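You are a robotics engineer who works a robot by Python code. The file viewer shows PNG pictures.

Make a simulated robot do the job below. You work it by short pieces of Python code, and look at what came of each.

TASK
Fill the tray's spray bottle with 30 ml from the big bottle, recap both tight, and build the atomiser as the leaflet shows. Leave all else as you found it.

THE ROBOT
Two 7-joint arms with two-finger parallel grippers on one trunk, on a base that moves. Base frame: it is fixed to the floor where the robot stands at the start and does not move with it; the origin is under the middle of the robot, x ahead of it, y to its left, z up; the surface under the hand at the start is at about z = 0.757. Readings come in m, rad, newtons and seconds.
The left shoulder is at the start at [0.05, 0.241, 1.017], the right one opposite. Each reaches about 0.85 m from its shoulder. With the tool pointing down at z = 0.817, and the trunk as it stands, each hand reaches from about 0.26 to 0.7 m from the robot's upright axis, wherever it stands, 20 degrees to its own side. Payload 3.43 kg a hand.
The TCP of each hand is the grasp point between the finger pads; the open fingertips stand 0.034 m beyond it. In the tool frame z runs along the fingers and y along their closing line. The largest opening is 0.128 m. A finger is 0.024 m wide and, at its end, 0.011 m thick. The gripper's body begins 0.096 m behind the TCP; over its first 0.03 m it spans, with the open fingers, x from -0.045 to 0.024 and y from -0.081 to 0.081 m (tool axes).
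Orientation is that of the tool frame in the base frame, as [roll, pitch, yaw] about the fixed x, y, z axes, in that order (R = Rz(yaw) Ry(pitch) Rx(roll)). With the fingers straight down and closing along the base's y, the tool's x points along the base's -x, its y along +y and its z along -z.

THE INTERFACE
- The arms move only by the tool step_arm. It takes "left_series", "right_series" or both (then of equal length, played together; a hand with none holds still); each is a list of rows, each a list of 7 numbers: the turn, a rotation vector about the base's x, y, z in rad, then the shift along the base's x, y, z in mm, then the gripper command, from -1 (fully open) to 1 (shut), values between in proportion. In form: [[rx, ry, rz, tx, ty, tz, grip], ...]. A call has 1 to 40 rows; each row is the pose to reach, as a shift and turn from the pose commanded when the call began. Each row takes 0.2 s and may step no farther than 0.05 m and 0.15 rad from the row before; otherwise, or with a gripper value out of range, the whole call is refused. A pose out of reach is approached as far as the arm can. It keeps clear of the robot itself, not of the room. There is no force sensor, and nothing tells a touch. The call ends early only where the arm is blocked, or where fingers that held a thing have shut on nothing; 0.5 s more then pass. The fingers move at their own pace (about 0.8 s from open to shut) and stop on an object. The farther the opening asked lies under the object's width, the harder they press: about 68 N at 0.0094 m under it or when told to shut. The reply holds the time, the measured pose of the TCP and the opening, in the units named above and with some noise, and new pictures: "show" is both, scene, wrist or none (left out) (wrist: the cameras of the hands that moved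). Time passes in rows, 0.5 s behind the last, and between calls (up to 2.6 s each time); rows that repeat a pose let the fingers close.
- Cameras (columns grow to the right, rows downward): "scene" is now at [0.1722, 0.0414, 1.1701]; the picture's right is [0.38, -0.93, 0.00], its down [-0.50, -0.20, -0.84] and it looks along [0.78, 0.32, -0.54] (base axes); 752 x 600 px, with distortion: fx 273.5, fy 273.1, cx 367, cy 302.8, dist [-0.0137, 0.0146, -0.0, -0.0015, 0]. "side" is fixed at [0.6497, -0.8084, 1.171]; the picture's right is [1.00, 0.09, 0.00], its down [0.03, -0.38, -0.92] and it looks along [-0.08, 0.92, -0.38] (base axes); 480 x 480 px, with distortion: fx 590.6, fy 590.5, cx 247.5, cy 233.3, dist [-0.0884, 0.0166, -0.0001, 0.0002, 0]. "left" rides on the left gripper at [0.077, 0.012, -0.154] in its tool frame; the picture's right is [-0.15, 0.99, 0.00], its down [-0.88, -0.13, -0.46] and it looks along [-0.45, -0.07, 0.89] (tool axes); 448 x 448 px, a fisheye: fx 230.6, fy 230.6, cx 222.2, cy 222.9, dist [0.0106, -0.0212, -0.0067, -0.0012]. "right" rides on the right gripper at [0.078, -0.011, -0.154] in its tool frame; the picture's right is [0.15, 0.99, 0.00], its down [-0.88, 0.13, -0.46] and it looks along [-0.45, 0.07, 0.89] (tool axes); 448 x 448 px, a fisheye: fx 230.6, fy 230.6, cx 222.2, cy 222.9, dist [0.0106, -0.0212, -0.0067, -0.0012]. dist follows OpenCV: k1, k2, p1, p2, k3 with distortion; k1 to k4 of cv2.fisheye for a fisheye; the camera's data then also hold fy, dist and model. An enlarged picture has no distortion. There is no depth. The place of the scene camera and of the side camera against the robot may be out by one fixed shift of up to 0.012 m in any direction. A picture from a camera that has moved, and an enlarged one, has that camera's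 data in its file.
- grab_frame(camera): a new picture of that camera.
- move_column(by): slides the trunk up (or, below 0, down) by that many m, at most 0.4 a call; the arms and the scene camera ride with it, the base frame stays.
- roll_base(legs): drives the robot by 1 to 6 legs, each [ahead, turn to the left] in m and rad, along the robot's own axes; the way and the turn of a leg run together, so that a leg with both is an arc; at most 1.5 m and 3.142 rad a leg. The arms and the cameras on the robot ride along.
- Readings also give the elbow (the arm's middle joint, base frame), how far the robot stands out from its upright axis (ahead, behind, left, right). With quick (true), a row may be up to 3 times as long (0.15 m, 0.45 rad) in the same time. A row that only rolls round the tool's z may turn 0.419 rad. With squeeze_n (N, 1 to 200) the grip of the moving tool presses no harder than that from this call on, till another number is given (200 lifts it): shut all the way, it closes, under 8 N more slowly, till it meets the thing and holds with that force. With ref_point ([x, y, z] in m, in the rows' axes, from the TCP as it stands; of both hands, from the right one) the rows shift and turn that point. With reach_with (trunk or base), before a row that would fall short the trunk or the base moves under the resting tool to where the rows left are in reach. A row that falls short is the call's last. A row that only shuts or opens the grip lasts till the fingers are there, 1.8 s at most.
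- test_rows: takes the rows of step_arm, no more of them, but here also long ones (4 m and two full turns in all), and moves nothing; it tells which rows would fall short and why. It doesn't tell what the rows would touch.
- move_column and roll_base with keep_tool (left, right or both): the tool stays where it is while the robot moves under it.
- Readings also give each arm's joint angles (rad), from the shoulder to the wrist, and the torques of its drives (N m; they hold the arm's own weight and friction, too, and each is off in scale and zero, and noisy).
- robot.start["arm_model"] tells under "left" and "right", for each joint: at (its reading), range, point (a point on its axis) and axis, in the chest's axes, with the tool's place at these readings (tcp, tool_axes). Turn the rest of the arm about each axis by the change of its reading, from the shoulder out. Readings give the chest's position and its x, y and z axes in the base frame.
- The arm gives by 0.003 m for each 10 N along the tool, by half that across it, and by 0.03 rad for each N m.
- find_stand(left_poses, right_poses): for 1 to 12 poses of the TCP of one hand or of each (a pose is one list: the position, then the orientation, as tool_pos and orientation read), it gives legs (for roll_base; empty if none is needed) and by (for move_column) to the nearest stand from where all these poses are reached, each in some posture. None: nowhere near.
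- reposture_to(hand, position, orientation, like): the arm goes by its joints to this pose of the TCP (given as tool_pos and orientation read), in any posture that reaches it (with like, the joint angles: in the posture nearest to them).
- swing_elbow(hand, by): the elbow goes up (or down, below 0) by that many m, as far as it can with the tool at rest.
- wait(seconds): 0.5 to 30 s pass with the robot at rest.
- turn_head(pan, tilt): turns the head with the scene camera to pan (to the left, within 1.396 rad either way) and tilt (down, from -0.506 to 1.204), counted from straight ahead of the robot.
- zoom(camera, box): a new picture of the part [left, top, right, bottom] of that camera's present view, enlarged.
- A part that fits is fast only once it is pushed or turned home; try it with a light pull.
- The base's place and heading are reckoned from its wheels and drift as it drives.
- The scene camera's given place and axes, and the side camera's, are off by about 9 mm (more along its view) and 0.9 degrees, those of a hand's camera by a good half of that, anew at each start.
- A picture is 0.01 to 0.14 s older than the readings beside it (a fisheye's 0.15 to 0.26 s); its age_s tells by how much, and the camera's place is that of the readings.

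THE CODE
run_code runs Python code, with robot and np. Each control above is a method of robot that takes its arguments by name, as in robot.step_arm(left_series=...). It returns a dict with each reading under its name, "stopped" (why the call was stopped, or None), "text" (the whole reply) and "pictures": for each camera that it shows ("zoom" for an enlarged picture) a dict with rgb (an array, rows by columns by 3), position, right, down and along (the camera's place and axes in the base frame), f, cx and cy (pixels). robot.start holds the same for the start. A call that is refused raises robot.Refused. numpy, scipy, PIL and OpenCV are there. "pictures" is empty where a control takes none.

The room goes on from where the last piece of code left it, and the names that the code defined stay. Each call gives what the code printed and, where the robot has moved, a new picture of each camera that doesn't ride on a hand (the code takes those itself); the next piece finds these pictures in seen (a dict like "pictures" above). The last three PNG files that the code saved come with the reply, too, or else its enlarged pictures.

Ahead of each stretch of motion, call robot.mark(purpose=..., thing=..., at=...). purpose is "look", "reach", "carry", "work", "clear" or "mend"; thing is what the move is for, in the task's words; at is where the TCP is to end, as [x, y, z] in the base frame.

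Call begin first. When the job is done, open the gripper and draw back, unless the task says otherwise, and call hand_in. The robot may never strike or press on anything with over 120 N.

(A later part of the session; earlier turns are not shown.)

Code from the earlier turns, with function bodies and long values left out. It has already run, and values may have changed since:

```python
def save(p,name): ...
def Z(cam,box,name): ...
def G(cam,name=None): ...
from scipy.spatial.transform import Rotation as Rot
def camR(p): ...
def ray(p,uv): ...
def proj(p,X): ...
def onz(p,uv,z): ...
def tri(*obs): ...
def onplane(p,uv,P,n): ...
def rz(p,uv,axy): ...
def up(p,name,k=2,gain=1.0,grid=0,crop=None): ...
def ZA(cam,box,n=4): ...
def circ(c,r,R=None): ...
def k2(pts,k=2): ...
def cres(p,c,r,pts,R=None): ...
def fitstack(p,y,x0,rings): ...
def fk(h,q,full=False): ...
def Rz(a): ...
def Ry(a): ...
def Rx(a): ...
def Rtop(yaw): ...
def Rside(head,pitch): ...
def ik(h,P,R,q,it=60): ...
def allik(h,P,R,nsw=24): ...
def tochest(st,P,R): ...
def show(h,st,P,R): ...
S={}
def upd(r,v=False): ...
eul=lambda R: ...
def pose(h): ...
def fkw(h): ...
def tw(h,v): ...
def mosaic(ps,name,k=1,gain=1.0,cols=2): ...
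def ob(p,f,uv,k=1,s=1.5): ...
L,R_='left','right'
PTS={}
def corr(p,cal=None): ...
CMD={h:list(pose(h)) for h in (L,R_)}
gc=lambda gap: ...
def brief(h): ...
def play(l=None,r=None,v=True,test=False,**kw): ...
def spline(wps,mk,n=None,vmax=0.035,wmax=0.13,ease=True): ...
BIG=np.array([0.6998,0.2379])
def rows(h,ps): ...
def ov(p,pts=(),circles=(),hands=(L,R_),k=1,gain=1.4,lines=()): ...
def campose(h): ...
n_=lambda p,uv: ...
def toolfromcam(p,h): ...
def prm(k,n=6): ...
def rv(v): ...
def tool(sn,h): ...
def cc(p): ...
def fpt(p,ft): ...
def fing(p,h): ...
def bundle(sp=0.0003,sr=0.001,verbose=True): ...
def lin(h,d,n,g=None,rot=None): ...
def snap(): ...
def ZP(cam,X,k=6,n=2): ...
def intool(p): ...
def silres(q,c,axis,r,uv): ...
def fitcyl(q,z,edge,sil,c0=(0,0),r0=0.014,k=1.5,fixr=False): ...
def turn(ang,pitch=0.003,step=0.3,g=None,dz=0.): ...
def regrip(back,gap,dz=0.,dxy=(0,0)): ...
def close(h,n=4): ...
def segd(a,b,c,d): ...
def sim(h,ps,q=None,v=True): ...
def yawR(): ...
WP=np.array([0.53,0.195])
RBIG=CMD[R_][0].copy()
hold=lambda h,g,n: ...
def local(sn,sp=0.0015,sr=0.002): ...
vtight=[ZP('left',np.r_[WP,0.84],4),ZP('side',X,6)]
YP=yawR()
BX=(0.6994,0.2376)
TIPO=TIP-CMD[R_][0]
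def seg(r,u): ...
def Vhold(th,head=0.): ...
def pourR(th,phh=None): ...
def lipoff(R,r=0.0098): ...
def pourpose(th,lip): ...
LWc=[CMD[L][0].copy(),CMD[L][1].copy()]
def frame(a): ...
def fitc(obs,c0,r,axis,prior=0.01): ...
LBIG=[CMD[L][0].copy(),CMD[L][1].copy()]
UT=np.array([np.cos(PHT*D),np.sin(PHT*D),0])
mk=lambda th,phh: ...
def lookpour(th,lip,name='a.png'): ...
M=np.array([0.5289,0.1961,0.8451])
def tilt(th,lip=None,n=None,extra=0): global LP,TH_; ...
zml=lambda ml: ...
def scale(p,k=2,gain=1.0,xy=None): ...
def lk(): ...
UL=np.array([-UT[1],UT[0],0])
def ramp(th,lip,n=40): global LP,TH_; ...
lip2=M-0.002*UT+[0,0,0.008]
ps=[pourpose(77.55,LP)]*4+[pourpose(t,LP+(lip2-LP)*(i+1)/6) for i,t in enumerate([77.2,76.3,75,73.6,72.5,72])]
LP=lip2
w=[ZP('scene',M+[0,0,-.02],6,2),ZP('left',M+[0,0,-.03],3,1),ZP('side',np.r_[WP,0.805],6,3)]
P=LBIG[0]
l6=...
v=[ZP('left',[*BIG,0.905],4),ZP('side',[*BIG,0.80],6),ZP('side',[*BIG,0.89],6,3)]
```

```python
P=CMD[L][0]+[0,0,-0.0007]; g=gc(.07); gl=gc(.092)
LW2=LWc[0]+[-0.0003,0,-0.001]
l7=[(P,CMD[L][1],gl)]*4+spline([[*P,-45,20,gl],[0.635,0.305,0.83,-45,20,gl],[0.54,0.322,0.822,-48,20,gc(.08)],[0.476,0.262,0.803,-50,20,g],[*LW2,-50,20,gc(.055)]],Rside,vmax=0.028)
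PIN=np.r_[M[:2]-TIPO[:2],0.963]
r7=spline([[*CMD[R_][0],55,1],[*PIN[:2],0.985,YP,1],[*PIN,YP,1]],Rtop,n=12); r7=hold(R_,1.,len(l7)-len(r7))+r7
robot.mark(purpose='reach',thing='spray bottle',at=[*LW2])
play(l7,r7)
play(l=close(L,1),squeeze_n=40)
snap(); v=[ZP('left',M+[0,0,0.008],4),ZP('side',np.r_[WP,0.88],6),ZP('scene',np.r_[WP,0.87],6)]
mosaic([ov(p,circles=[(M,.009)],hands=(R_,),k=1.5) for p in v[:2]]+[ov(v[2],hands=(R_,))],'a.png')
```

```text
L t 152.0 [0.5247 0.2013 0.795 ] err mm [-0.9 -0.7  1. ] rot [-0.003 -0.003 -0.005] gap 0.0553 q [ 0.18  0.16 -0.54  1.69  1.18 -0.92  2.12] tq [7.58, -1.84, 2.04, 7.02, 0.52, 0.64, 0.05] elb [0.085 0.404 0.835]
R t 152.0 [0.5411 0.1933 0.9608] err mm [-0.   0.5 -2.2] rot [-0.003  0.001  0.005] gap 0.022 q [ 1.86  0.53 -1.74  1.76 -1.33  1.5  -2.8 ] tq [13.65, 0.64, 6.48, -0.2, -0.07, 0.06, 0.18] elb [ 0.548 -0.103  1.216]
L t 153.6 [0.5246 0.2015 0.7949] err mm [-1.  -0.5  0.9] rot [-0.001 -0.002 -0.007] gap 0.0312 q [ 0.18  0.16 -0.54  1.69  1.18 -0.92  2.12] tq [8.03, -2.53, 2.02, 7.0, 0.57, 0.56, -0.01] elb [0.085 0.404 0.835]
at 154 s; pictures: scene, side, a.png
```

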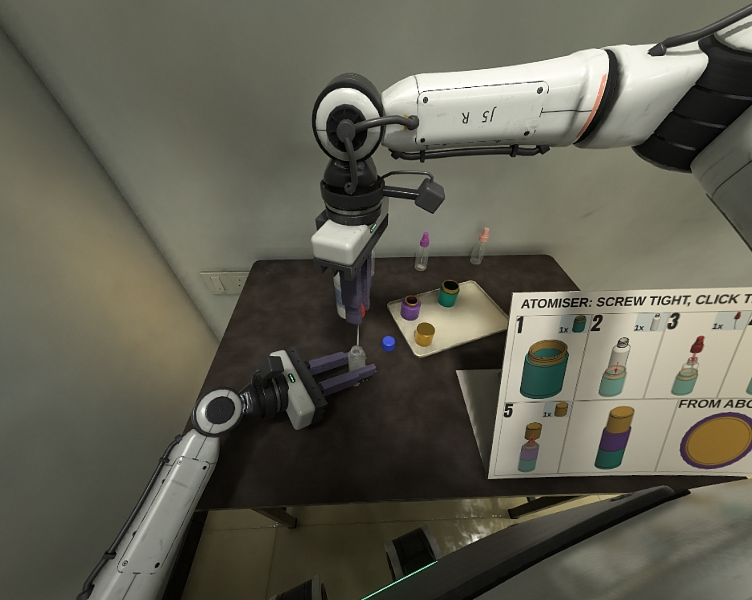

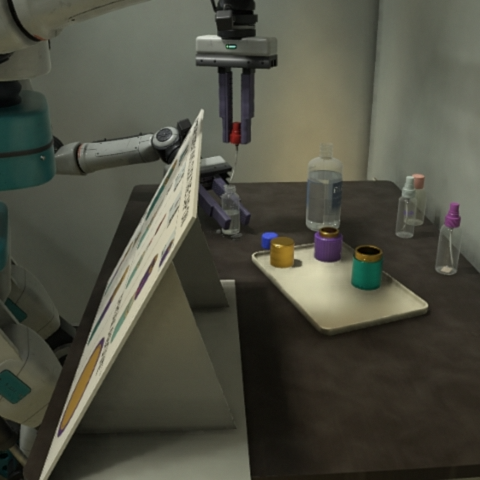

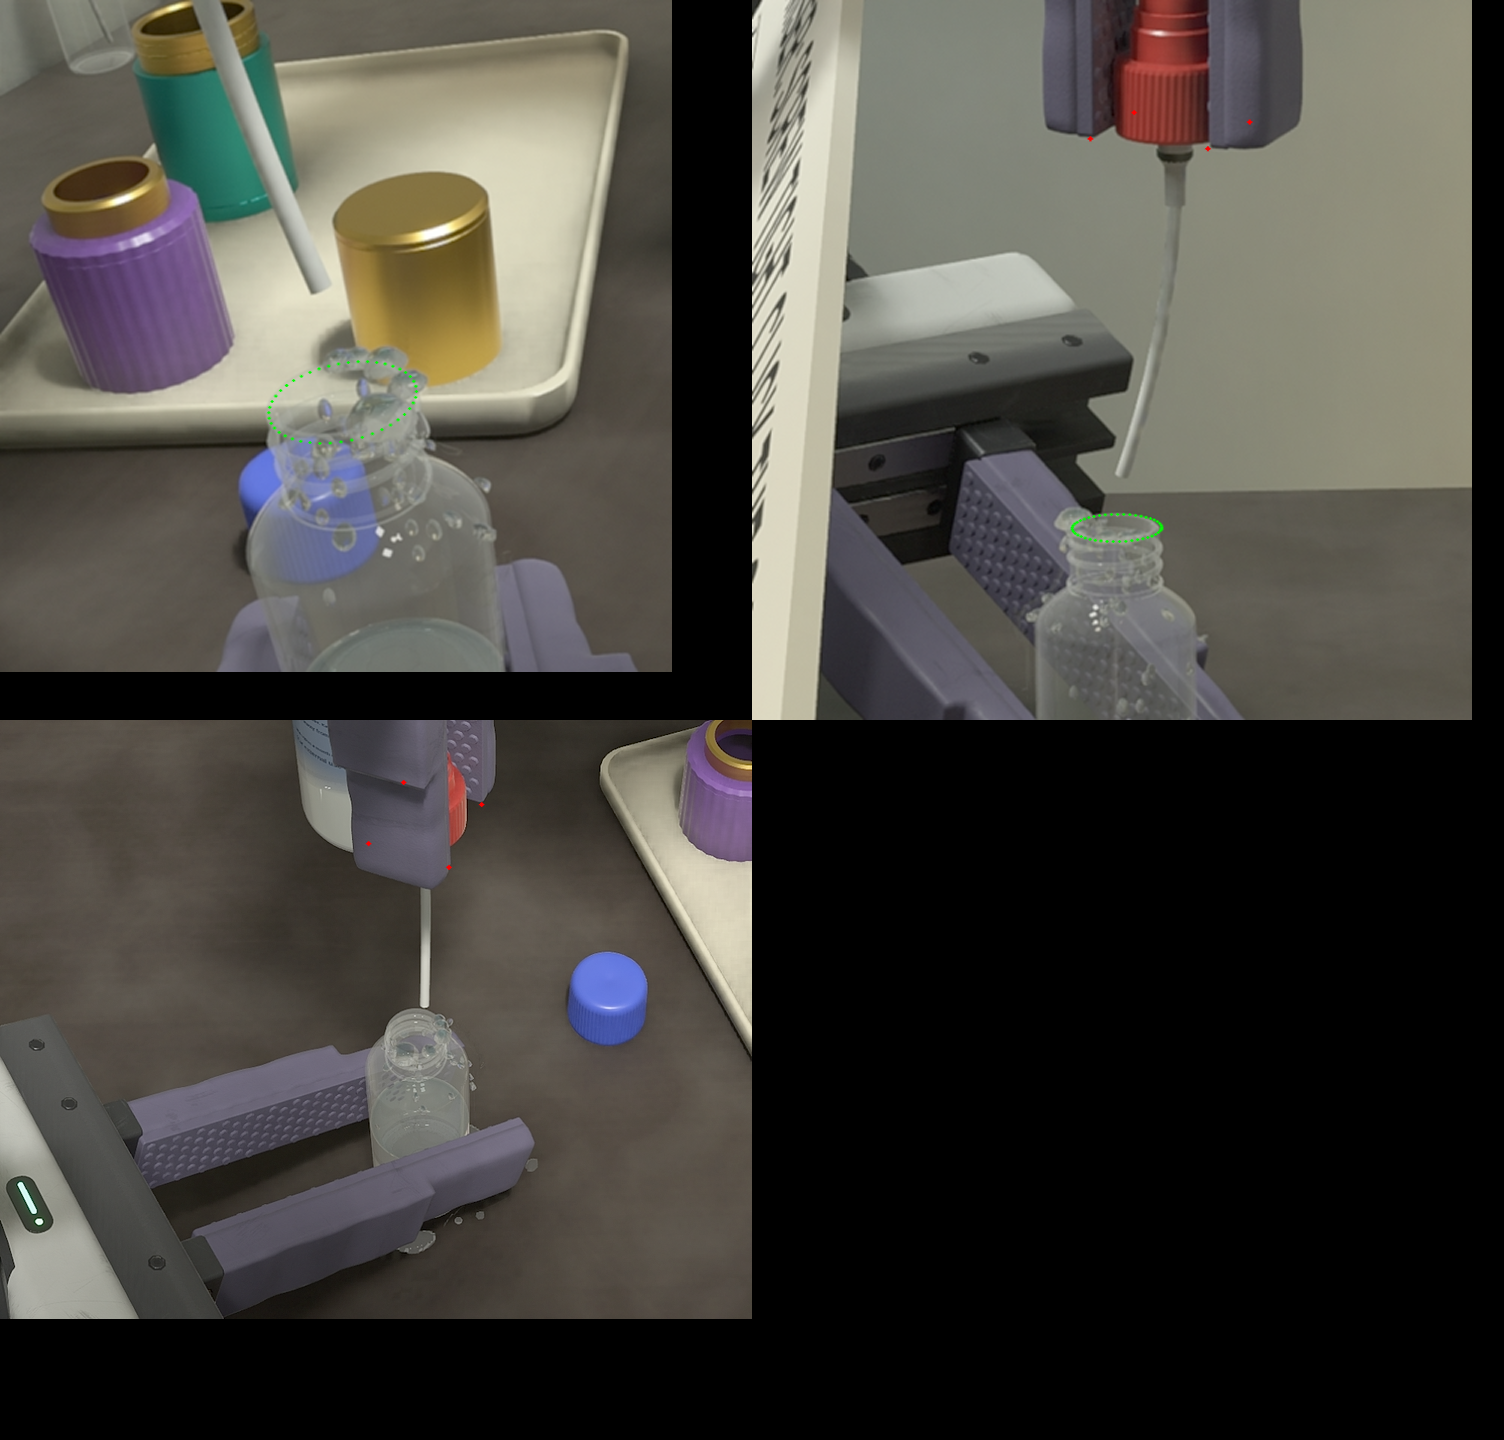

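```python
PE=np.array([0.5294,0.1955,0.8835])
robot.mark(purpose='carry',thing="spray bottle's pump",at=[*PE])
m=spline([[*CMD[R_][0],YP,1],[PE[0]+.009,PE[1]-.001,0.948,YP,1],[PE[0]+.0045,PE[1]-.0005,0.927,YP,1],[PE[0]+.001,PE[1],0.905,YP,1],[*PE,YP,1]],Rtop,vmax=0.010)
play(r=m)
snap(); v=[ZP('left',M+[0,0,0.004],5),ZP('side',np.r_[WP,0.85],6),ZP('scene',np.r_[WP,0.85],6),ZP('right',tw(R_,[0,0,0.035]),5)]
mosaic([ov(v[0],circles=[(M,.009)],hands=(R_,),k=1.5),ov(v[1],hands=(R_,),k=3)[360:1080,360:1080],ov(v[2],hands=(R_,),k=2)[240:960,376:1128],ov(v[3],hands=(R_,),k=1.5)],'a.png')
```

```text
R t 156.3 [0.5293 0.195  0.8831] err mm [-0.1 -0.5 -0.4] rot [-0.005  0.003  0.004] gap 0.022 q [ 1.75  0.51 -1.84  1.81 -1.46  1.36 -2.74] tq [14.03, 0.36, 5.95, 0.45, -0.13, 0.1, 0.24] elb [ 0.556 -0.096  1.182]
at 156 s; pictures: scene, side, a.png
```

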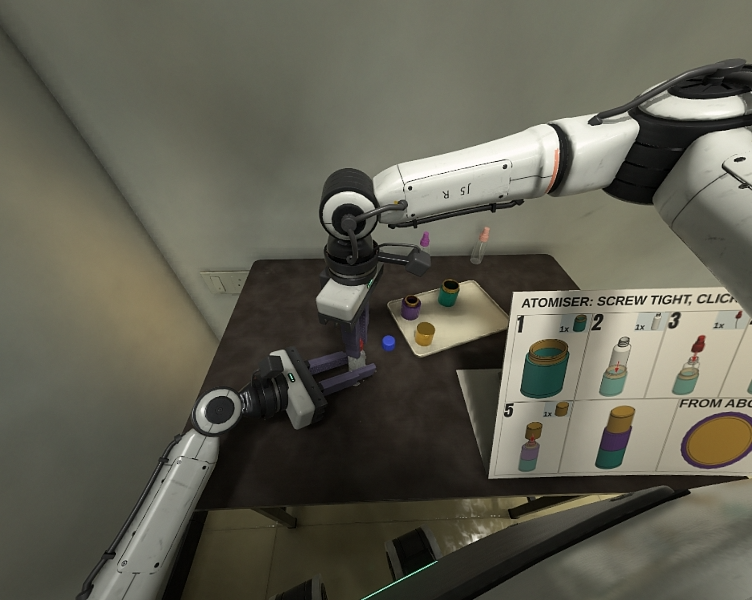

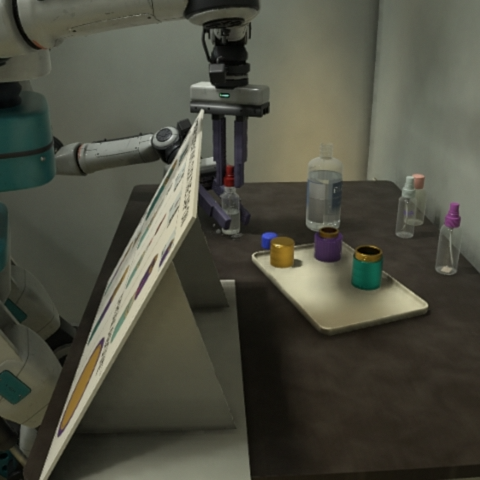

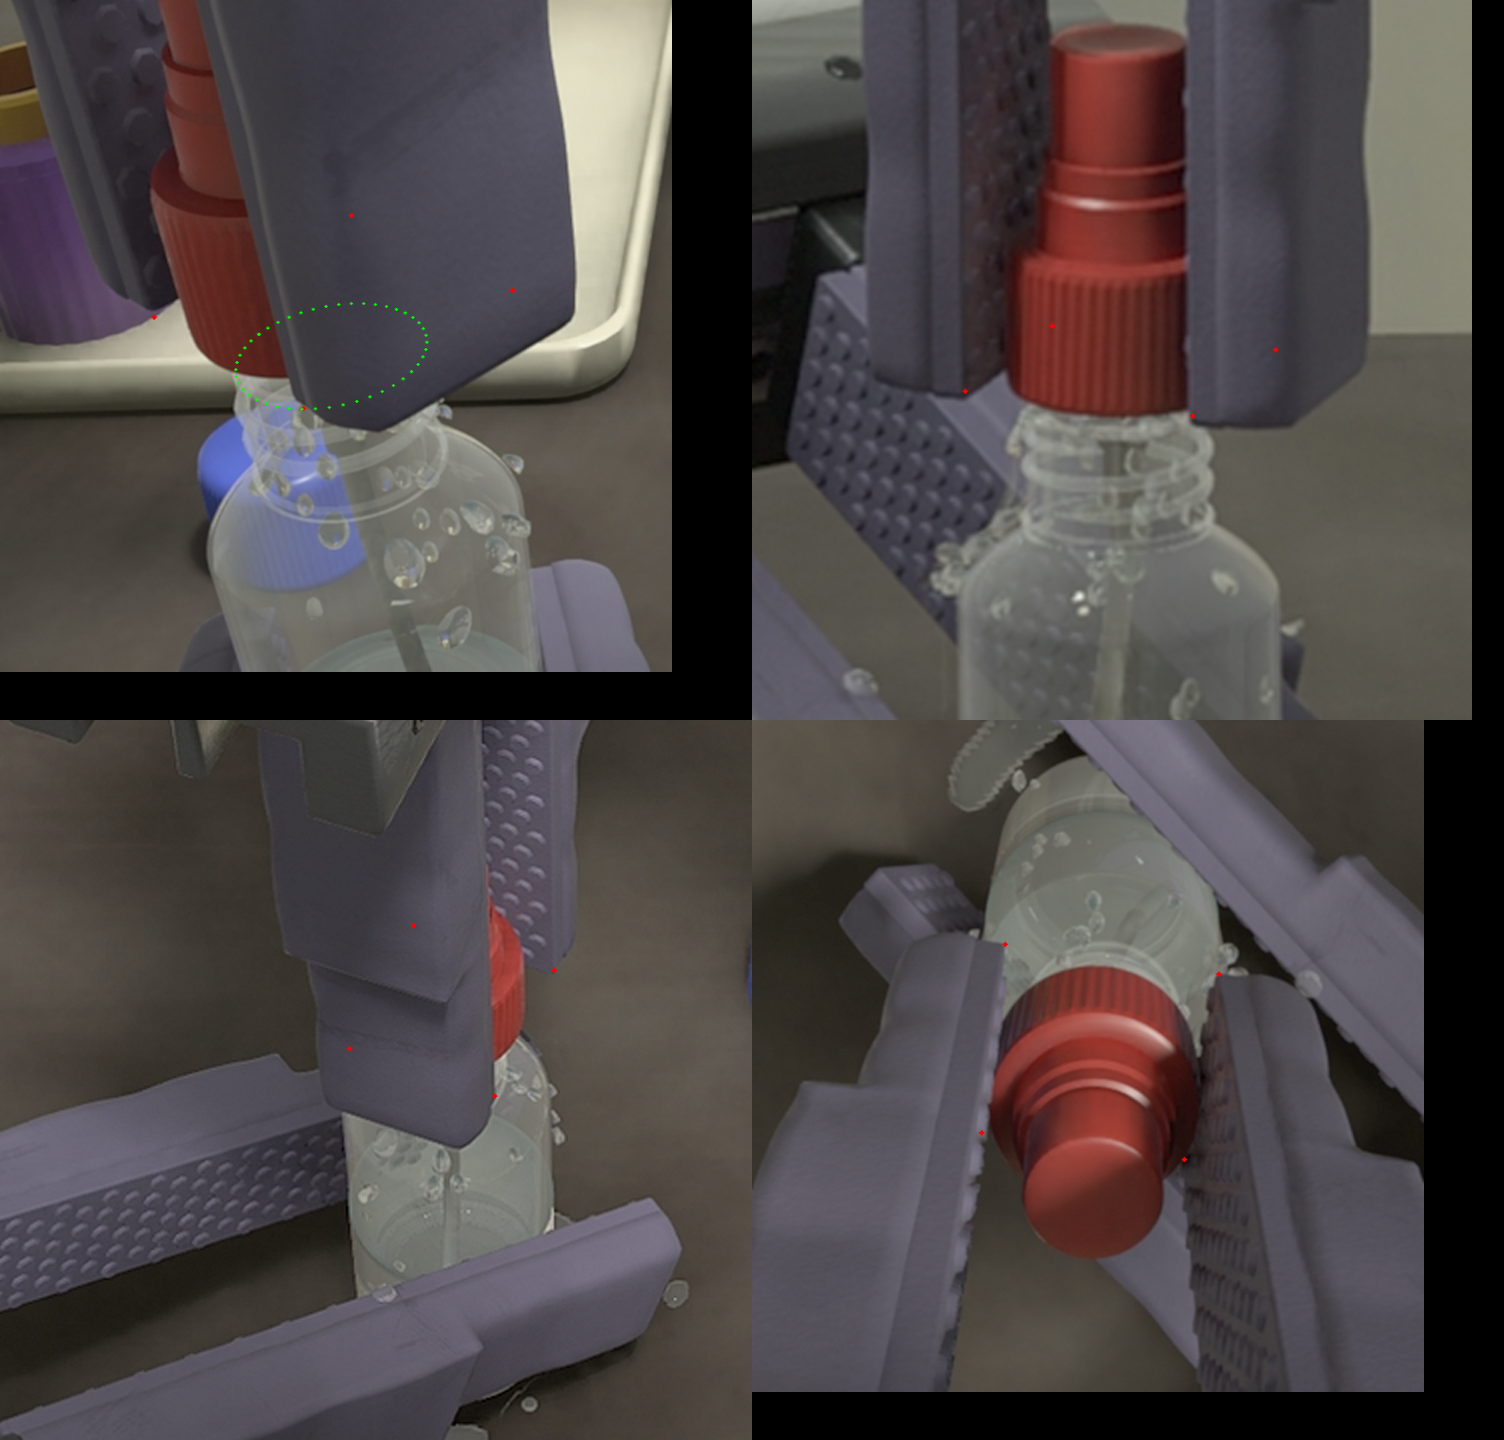

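```python
robot.mark(purpose='work',thing="spray bottle's pump",at=[PE[0],PE[1],0.868])
play(r=lin(R_,[0,0.0002,-0.0135],4))
snap(); s1=ZP('side',np.r_[WP,0.815],6)
for a in (-3.0,-2.45):
    play(r=turn(a,pitch=0.0028))
    if S['right_joint torques'][6]>0.5: break
snap(); s2=ZP('side',np.r_[WP,0.815],6)
mosaic([ov(p,hands=(),k=3)[100:820,400:1040] for p in (s1,s2,vtight[1])],'a.png',cols=3)
```

```text
R t 157.2 [0.5288 0.1962 0.8719] err mm [-0.6  0.5  1.9] rot [-0.003  0.003  0.004] gap 0.022 q [ 1.73  0.5  -1.85  1.8  -1.48  1.34 -2.74] tq [11.63, -0.87, 4.6, -0.27, -0.56, -0.37, 0.22] elb [ 0.552 -0.094  1.176]
R t 159.7 [0.5273 0.1962 0.8704] err mm [-2.1  0.5  1.7] rot [ 0.009 -0.    -0.001] gap 0.022 q [ 1.82  0.48 -1.96  1.82 -1.42  1.24  0.27] tq [12.32, 0.17, 4.65, 0.83, -0.16, 0.2, 0.25] elb [ 0.552 -0.09   1.2  ]
R t 161.9 [0.5285 0.1952 0.8687] err mm [-0.9 -0.5  1.1] rot [-0.004 -0.005  0.   ] gap 0.022 q [ 1.92  0.42 -2.1   1.81 -1.33  1.15  2.7 ] tq [11.52, -1.4, 4.53, 0.36, 0.08, -0.53, 0.24] elb [ 0.545 -0.076  1.228]
at 162 s; pictures: scene, side, a.png
```

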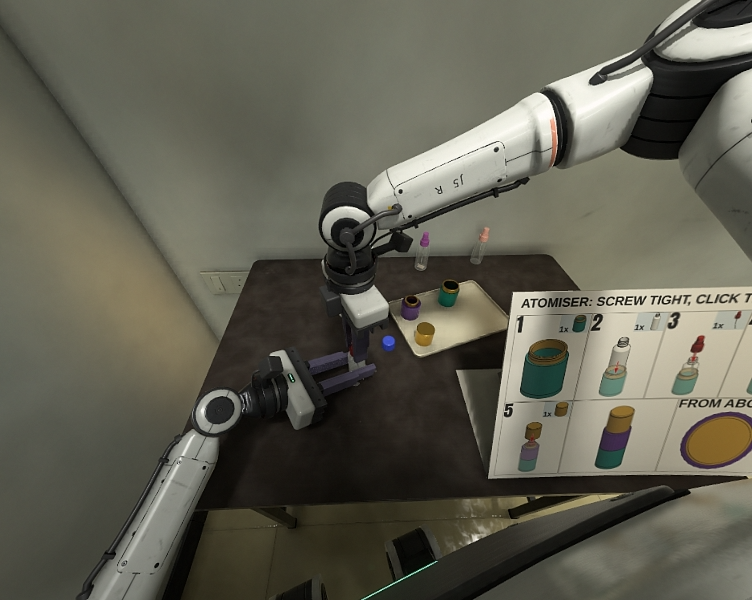

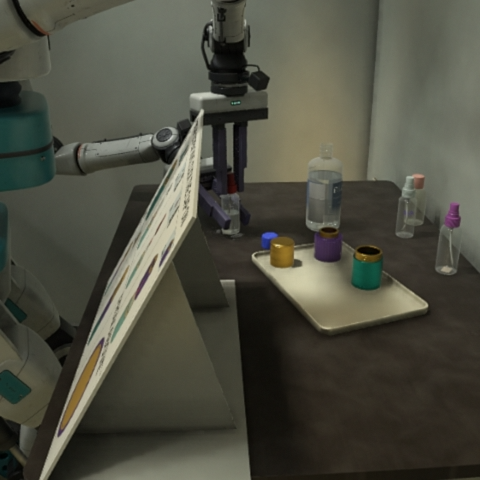

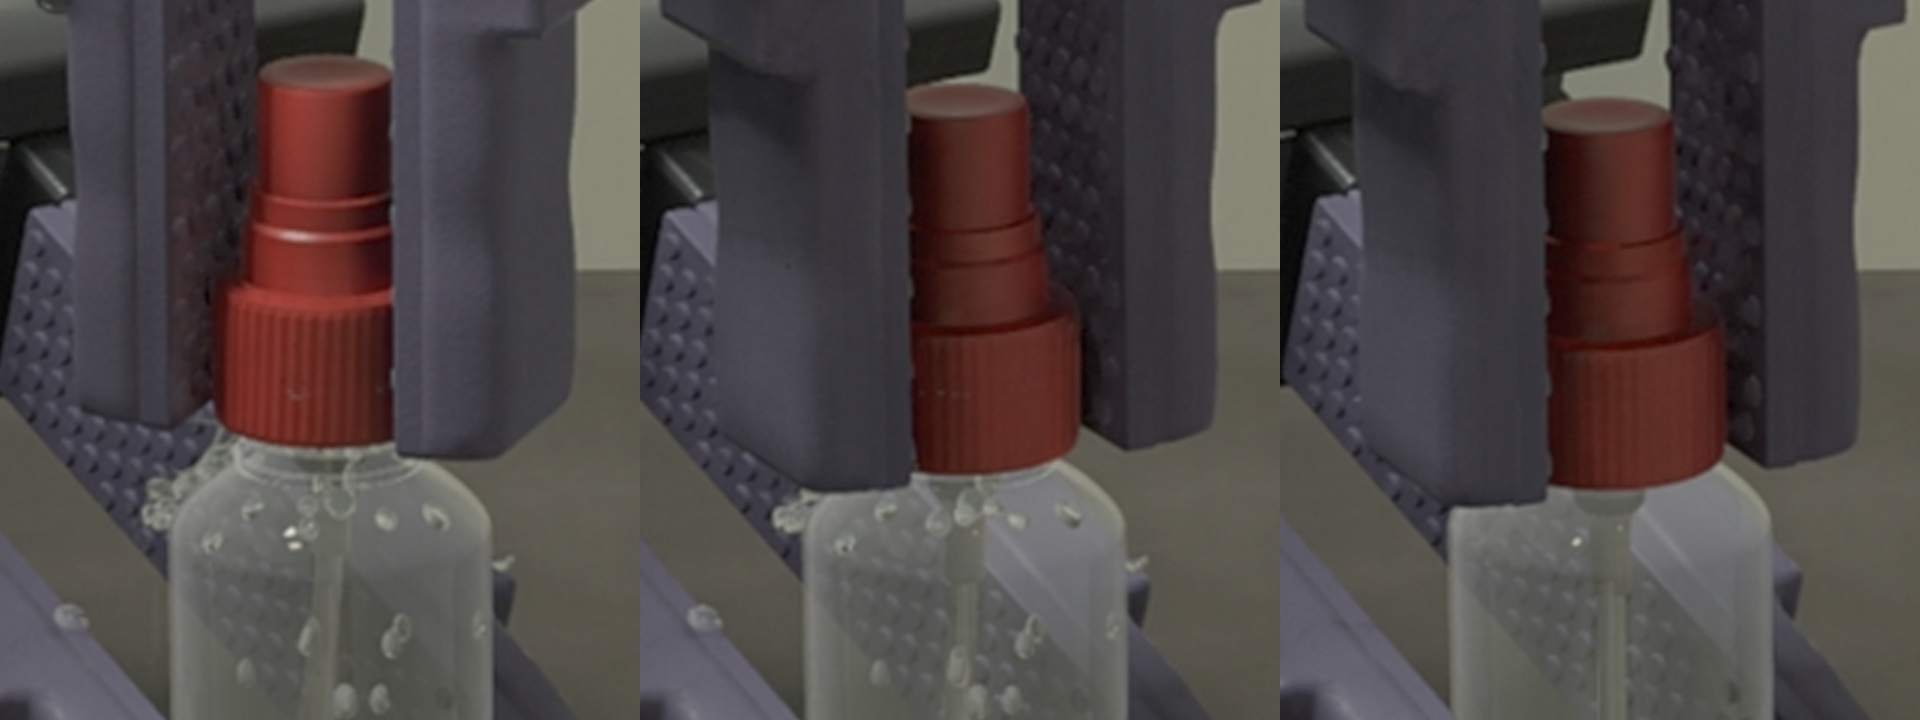

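```python
def tq(): return S['right_joint torques'][6]-0.19
def lag(): return Rot.from_matrix(pose(R_)[1]@CMD[R_][1].T).as_rotvec()[2]
def tighten(first,target,pitch=0.003,coarse=0.3,qmax=2.9):
    tot=0; a=first
    while True:
        a=min(a,qmax-S['right_joint angles'][6])
        if a<0.03: print('wrist end'); return False
        play(r=turn(-a,pitch=pitch,step=0.3 if a>0.5 else 0.15),v=False); tot+=a; t=tq()
        print('turned',round(tot,2),'torque',round(t,2),'lag',round(lag(),3),'z',S['right_tool_pos'][2],'q7',S['right_joint angles'][6])
        if t>=target: return True
        a=coarse if t<0.25*target else (0.15 if t<0.6*target else 0.07)
play(r=regrip(5.4,0.038,dz=0.0017,dxy=(-0.0002,0.0002)))
play(r=close(R_,1))
tighten(2.7,0.45,coarse=0.35)
snap(); s3=ZP('side',np.r_[WP,0.815],6); s4=ZP('left',np.r_[WP,0.84],4)
mosaic([ov(p,hands=(),k=3)[100:820,400:1040] for p in (s3,vtight[1])]+[ov(p,hands=(),k=1.5) for p in (s4,vtight[0])],'a.png')
```

```text
R t 165.7 [0.5288 0.1956 0.8691] err mm [-0.4 -0.3 -0.2] rot [0.001 0.008 0.002] gap 0.0384 q [ 1.73  0.5  -1.86  1.81 -1.48  1.33 -2.68] tq [13.9, -0.03, 6.66, 0.42, -0.2, 0.1, 0.28] elb [ 0.555 -0.093  1.175]
R t 166.8 [0.5288 0.1956 0.869 ] err mm [-0.4 -0.3 -0.3] rot [0.001 0.008 0.002] gap 0.0223 q [ 1.72  0.5  -1.86  1.81 -1.48  1.33 -2.68] tq [13.79, -0.13, 6.1, 0.17, -0.05, 0.13, 0.18] elb [ 0.557 -0.099  1.173]
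turned 2.7 torque -0.01 lag -0.003 z 0.8668 q7 0.026
turned 3.05 torque -0.01 lag -0.001 z 0.8666 q7 0.374
turned 3.4 torque 0.06 lag -0.001 z 0.8664 q7 0.716
turned 3.75 torque 0.32 lag 0.01 z 0.8662 q7 1.054
turned 3.82 torque 0.32 lag 0.008 z 0.8663 q7 1.126
turned 3.89 torque 0.41 lag 0.017 z 0.8664 q7 1.192
turned 3.96 torque 0.33 lag 0.016 z 0.8665 q7 1.255
turned 4.03 torque 0.55 lag 0.023 z 0.8677 q7 1.325
at 175 s; pictures: scene, side, a.png
```

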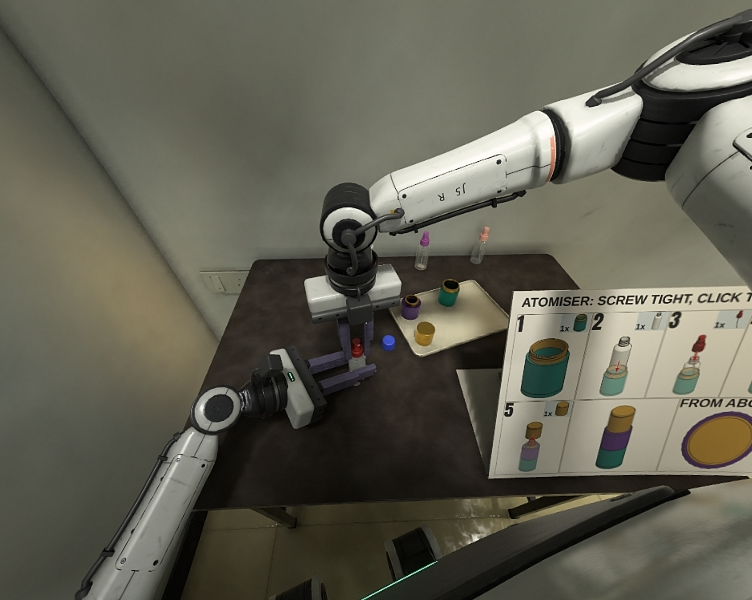

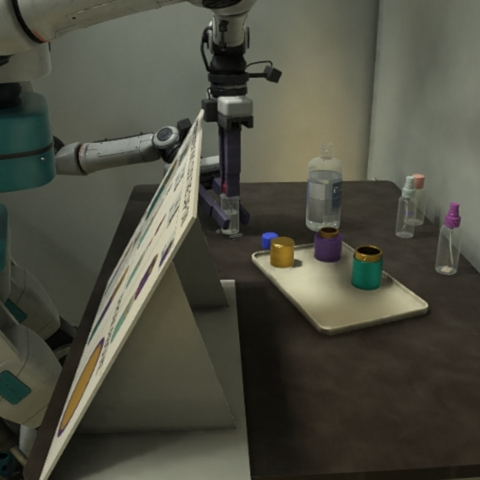

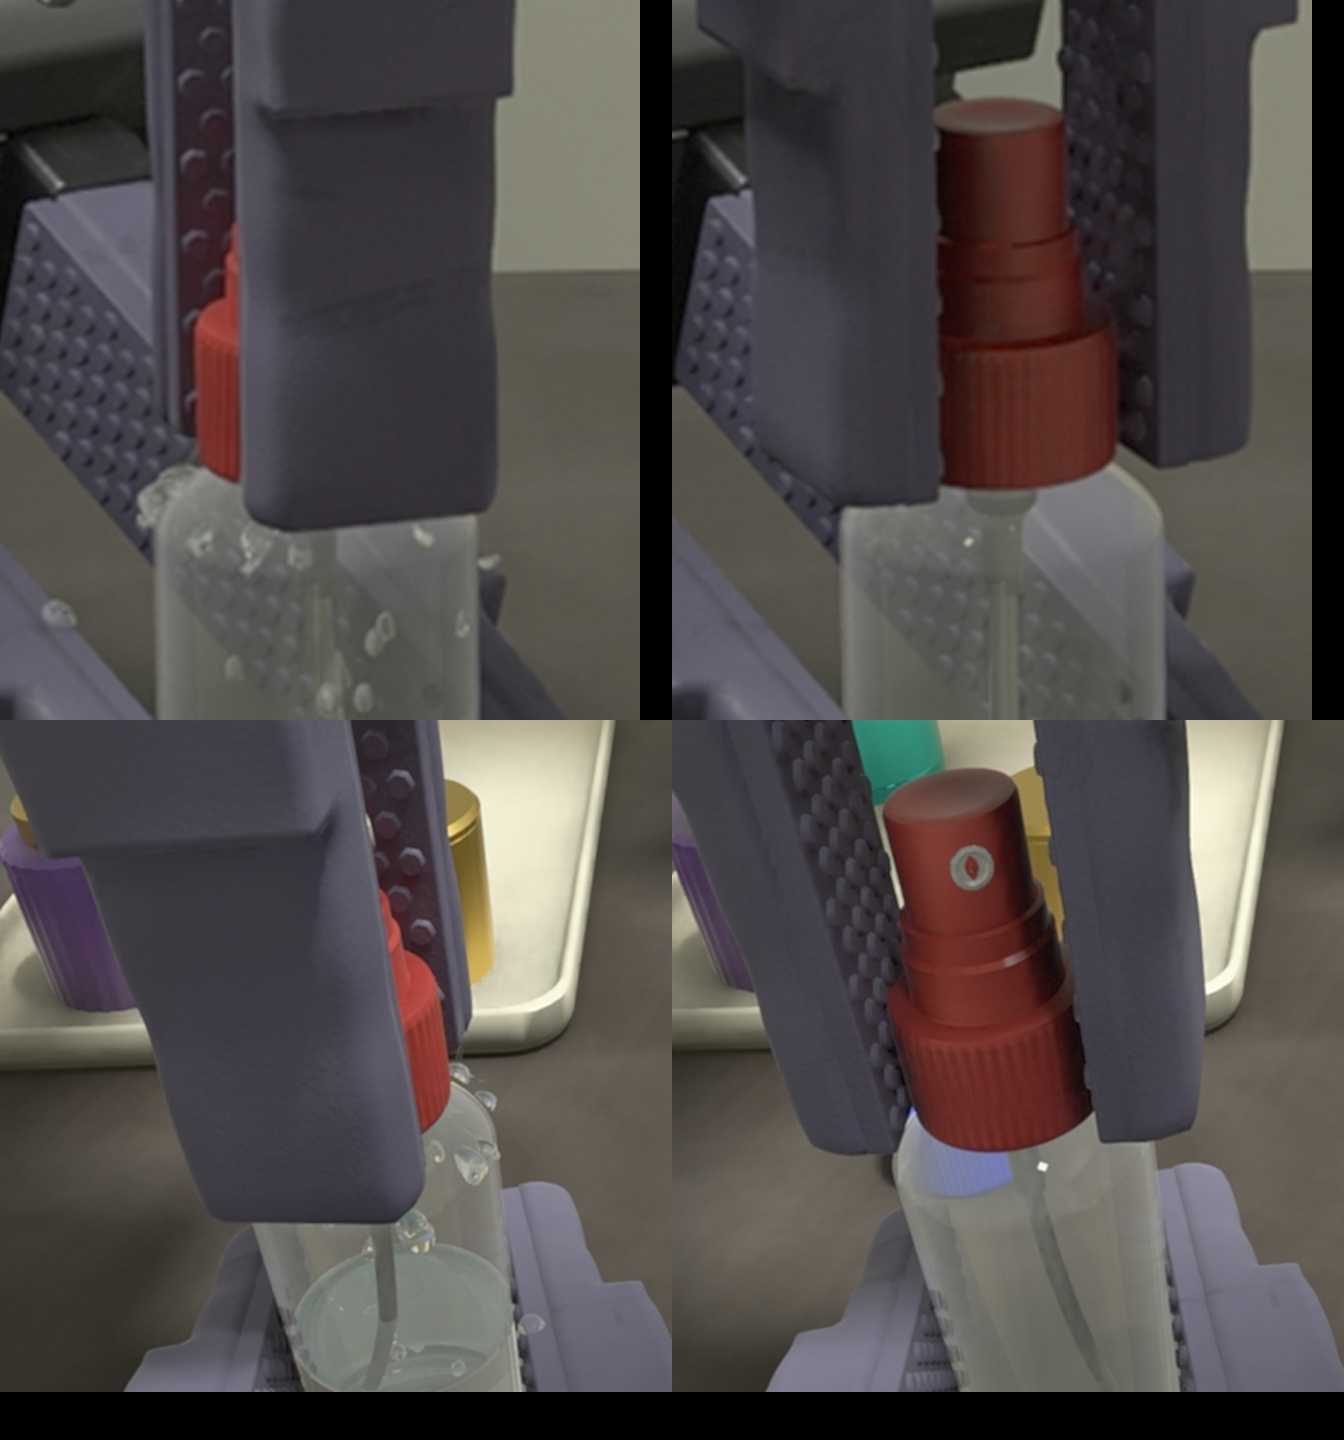

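```python
y0=yawR(); g=gc(.045); P=CMD[R_][0]; CP2=PTS['bluec'][:2]+[0.0006,0.0006]
r8=hold(R_,g,3)+spline([[*P,y0,g],[*P[:2],0.918,y0+8,g],[0.585,0.152,0.915,-85,g],[*CP2,0.85,-50,g],[*CP2,0.7945,-45,gc(.042)]],Rtop)
gq=gc(.07); gl=gc(.092); P=CMD[L][0]
l8=hold(L,1.,3)+hold(L,gq,4)+spline([[*P,-50,20,gq],[0.484,0.256,0.807,-50,20,gq],[0.54,0.32,0.825,-48,20,gc(.08)],[0.635,0.305,0.828,-45,20,gl],[0.7003,0.2386,0.827,-45,20,gc(.085)]],Rside,n=len(r8)-7)
sim(R_,r8); print(len(r8),len(l8))
robot.mark(purpose='reach',thing="big bottle's cap",at=[*CP2,0.7945])
play(l8,r8)
snap(); X=np.r_[CP2,0.768]
v=[ZP(c,X,k) for c,k in (('scene',6),('side',6),('right',5))]+[ZP('side',np.r_[WP,0.815],6)]
mosaic([ov(v[0],[PTS['bluec']]),ov(v[1],[PTS['bluec']],k=1.5),ov(v[2],[PTS['bluec']],k=1.5),ov(v[3],[PTS['pumpW']],k=1.5)],'a.png')
```

```text
sim [ 1.62  0.64 -1.97  1.66 -1.56  1.2  -0.9 ] elbow [ 0.554 -0.137  1.139] leaflet clearance 0.035 err 0.0001
24 24
L t 180.5 [0.699  0.2379 0.8273] err mm [-1.3 -0.7  0.3] rot [ 0.003  0.002 -0.001] gap 0.0858 q [ 0.69 -0.09 -0.48  0.98  1.27 -0.87  1.98] tq [13.9, -3.56, 1.83, 7.26, 0.53, 0.45, 0.03] elb [0.244 0.395 0.91 ]
R t 180.5 [0.6047 0.1398 0.7933] err mm [-0.3  0.9 -1.2] rot [-0.    -0.005 -0.   ] gap 0.0423 q [ 1.62  0.63 -1.99  1.66 -1.56  1.18 -0.89] tq [14.48, 0.79, 6.02, 1.25, -0.11, -0.04, 0.19] elb [ 0.557 -0.137  1.14 ]
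at 181 s; pictures: scene, side, a.png
```

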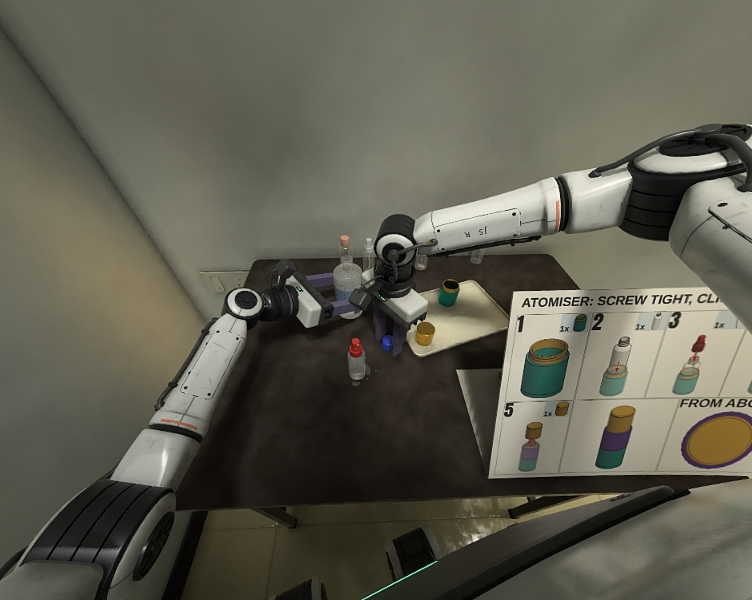

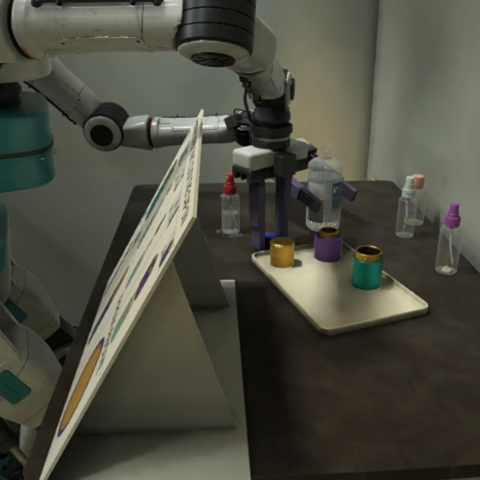

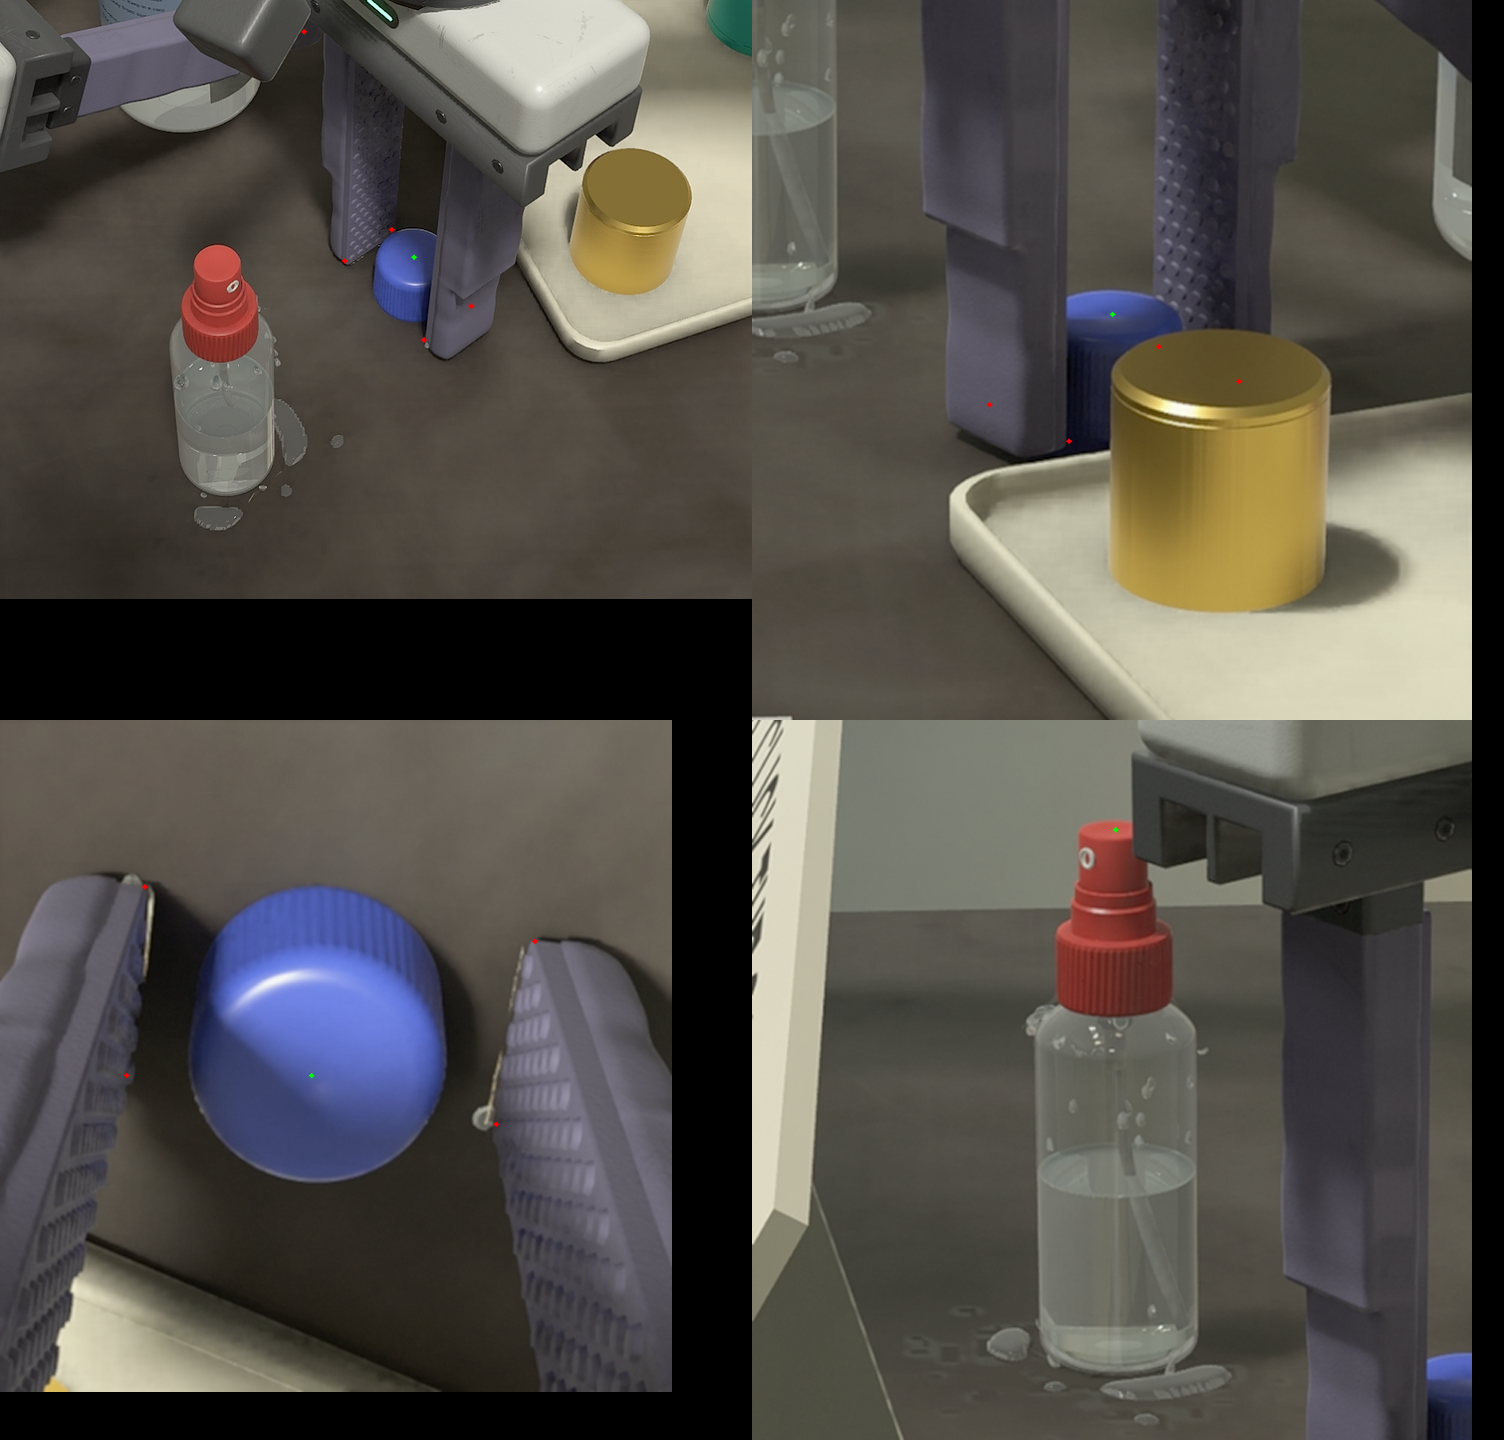

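```python
c,e=fitcyl(intool(v[2]),0.0365,[(322,886-720),(250,908-720),(400,916-720)],[(194,1015-720),(443,1015-720)]); print(c,e)
PW2,e=tri((cc(v[0]),(217,263)),(cc(v[3]),k2((1113-752,830-720),1.5))); print('pump top',PW2,e)
d=CMD[R_][1]@np.array([c[0],c[1],0]); d=np.clip(d,-.0015,.0015)
robot.mark(purpose='reach',thing="big bottle and its cap",at=[*(CMD[R_][0]+d)])
play(l=close(L,1),squeeze_n=35)
ps=lin(R_,d,1,gc(.035)); ps+=[(ps[0][0],ps[0][1],1.)]
play(r=ps,squeeze_n=55)
P=CMD[R_][0]; PB=np.r_[RBIG[:2],0.9585]
r9=spline([[*P,-45,1],[*P[:2],0.86,-40,1],[0.63,0.165,0.955,-10,1],[0.685,0.223,0.98,28,1],[*PB[:2],0.968,35,1],[*PB,35,1]],Rtop,vmax=0.028)
robot.mark(purpose='carry',thing="big bottle's cap",at=[*PB])
play(r=r9)
snap(); X=np.r_[BIG,0.918]
v=[ZP(c,X,k) for c,k in (('scene',6),('side',6),('right',5),('left',4))]
mosaic([ov(v[0],hands=(R_,),k=2)[240:960,376:1128],ov(v[1],hands=(R_,),k=3)[360:1080,360:1080],ov(v[2],k=1.5),ov(v[3],k=1.5)],'a.png')
```

```text
[-0.0003 -0.0008  0.0141] 0.3
pump top [0.5284 0.1969 0.8681] [0.0, 0.0]
L t 182.3 [0.6988 0.2395 0.8293] err mm [-1.5  0.9  2.3] rot [ 0.002  0.    -0.002] gap 0.0643 q [ 0.68 -0.09 -0.49  0.99  1.27 -0.87  1.99] tq [13.74, -3.44, 2.05, 7.33, 0.49, 0.45, 0.0] elb [0.242 0.396 0.906]
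R t 183.7 [0.6042 0.1381 0.7941] err mm [-0.4 -0.1 -0.4] rot [ 0.001 -0.004 -0.001] gap 0.0275 q [ 1.63  0.63 -1.99  1.66 -1.56  1.18 -0.89] tq [14.34, 0.44, 6.24, 0.49, -0.08, 0.08, 0.17] elb [ 0.555 -0.136  1.144]
R t 187.5 [0.6983 0.2382 0.9564] err mm [-1.7  0.5 -2.1] rot [-0.001  0.002 -0.003] gap 0.0275 q [ 1.74  0.25 -1.73  0.91 -1.37  1.58 -2.66] tq [17.95, 0.46, 4.98, 0.22, 0.03, 0.07, 0.2] elb [ 0.542 -0.021  1.184]
at 188 s; pictures: scene, side, a.png
```

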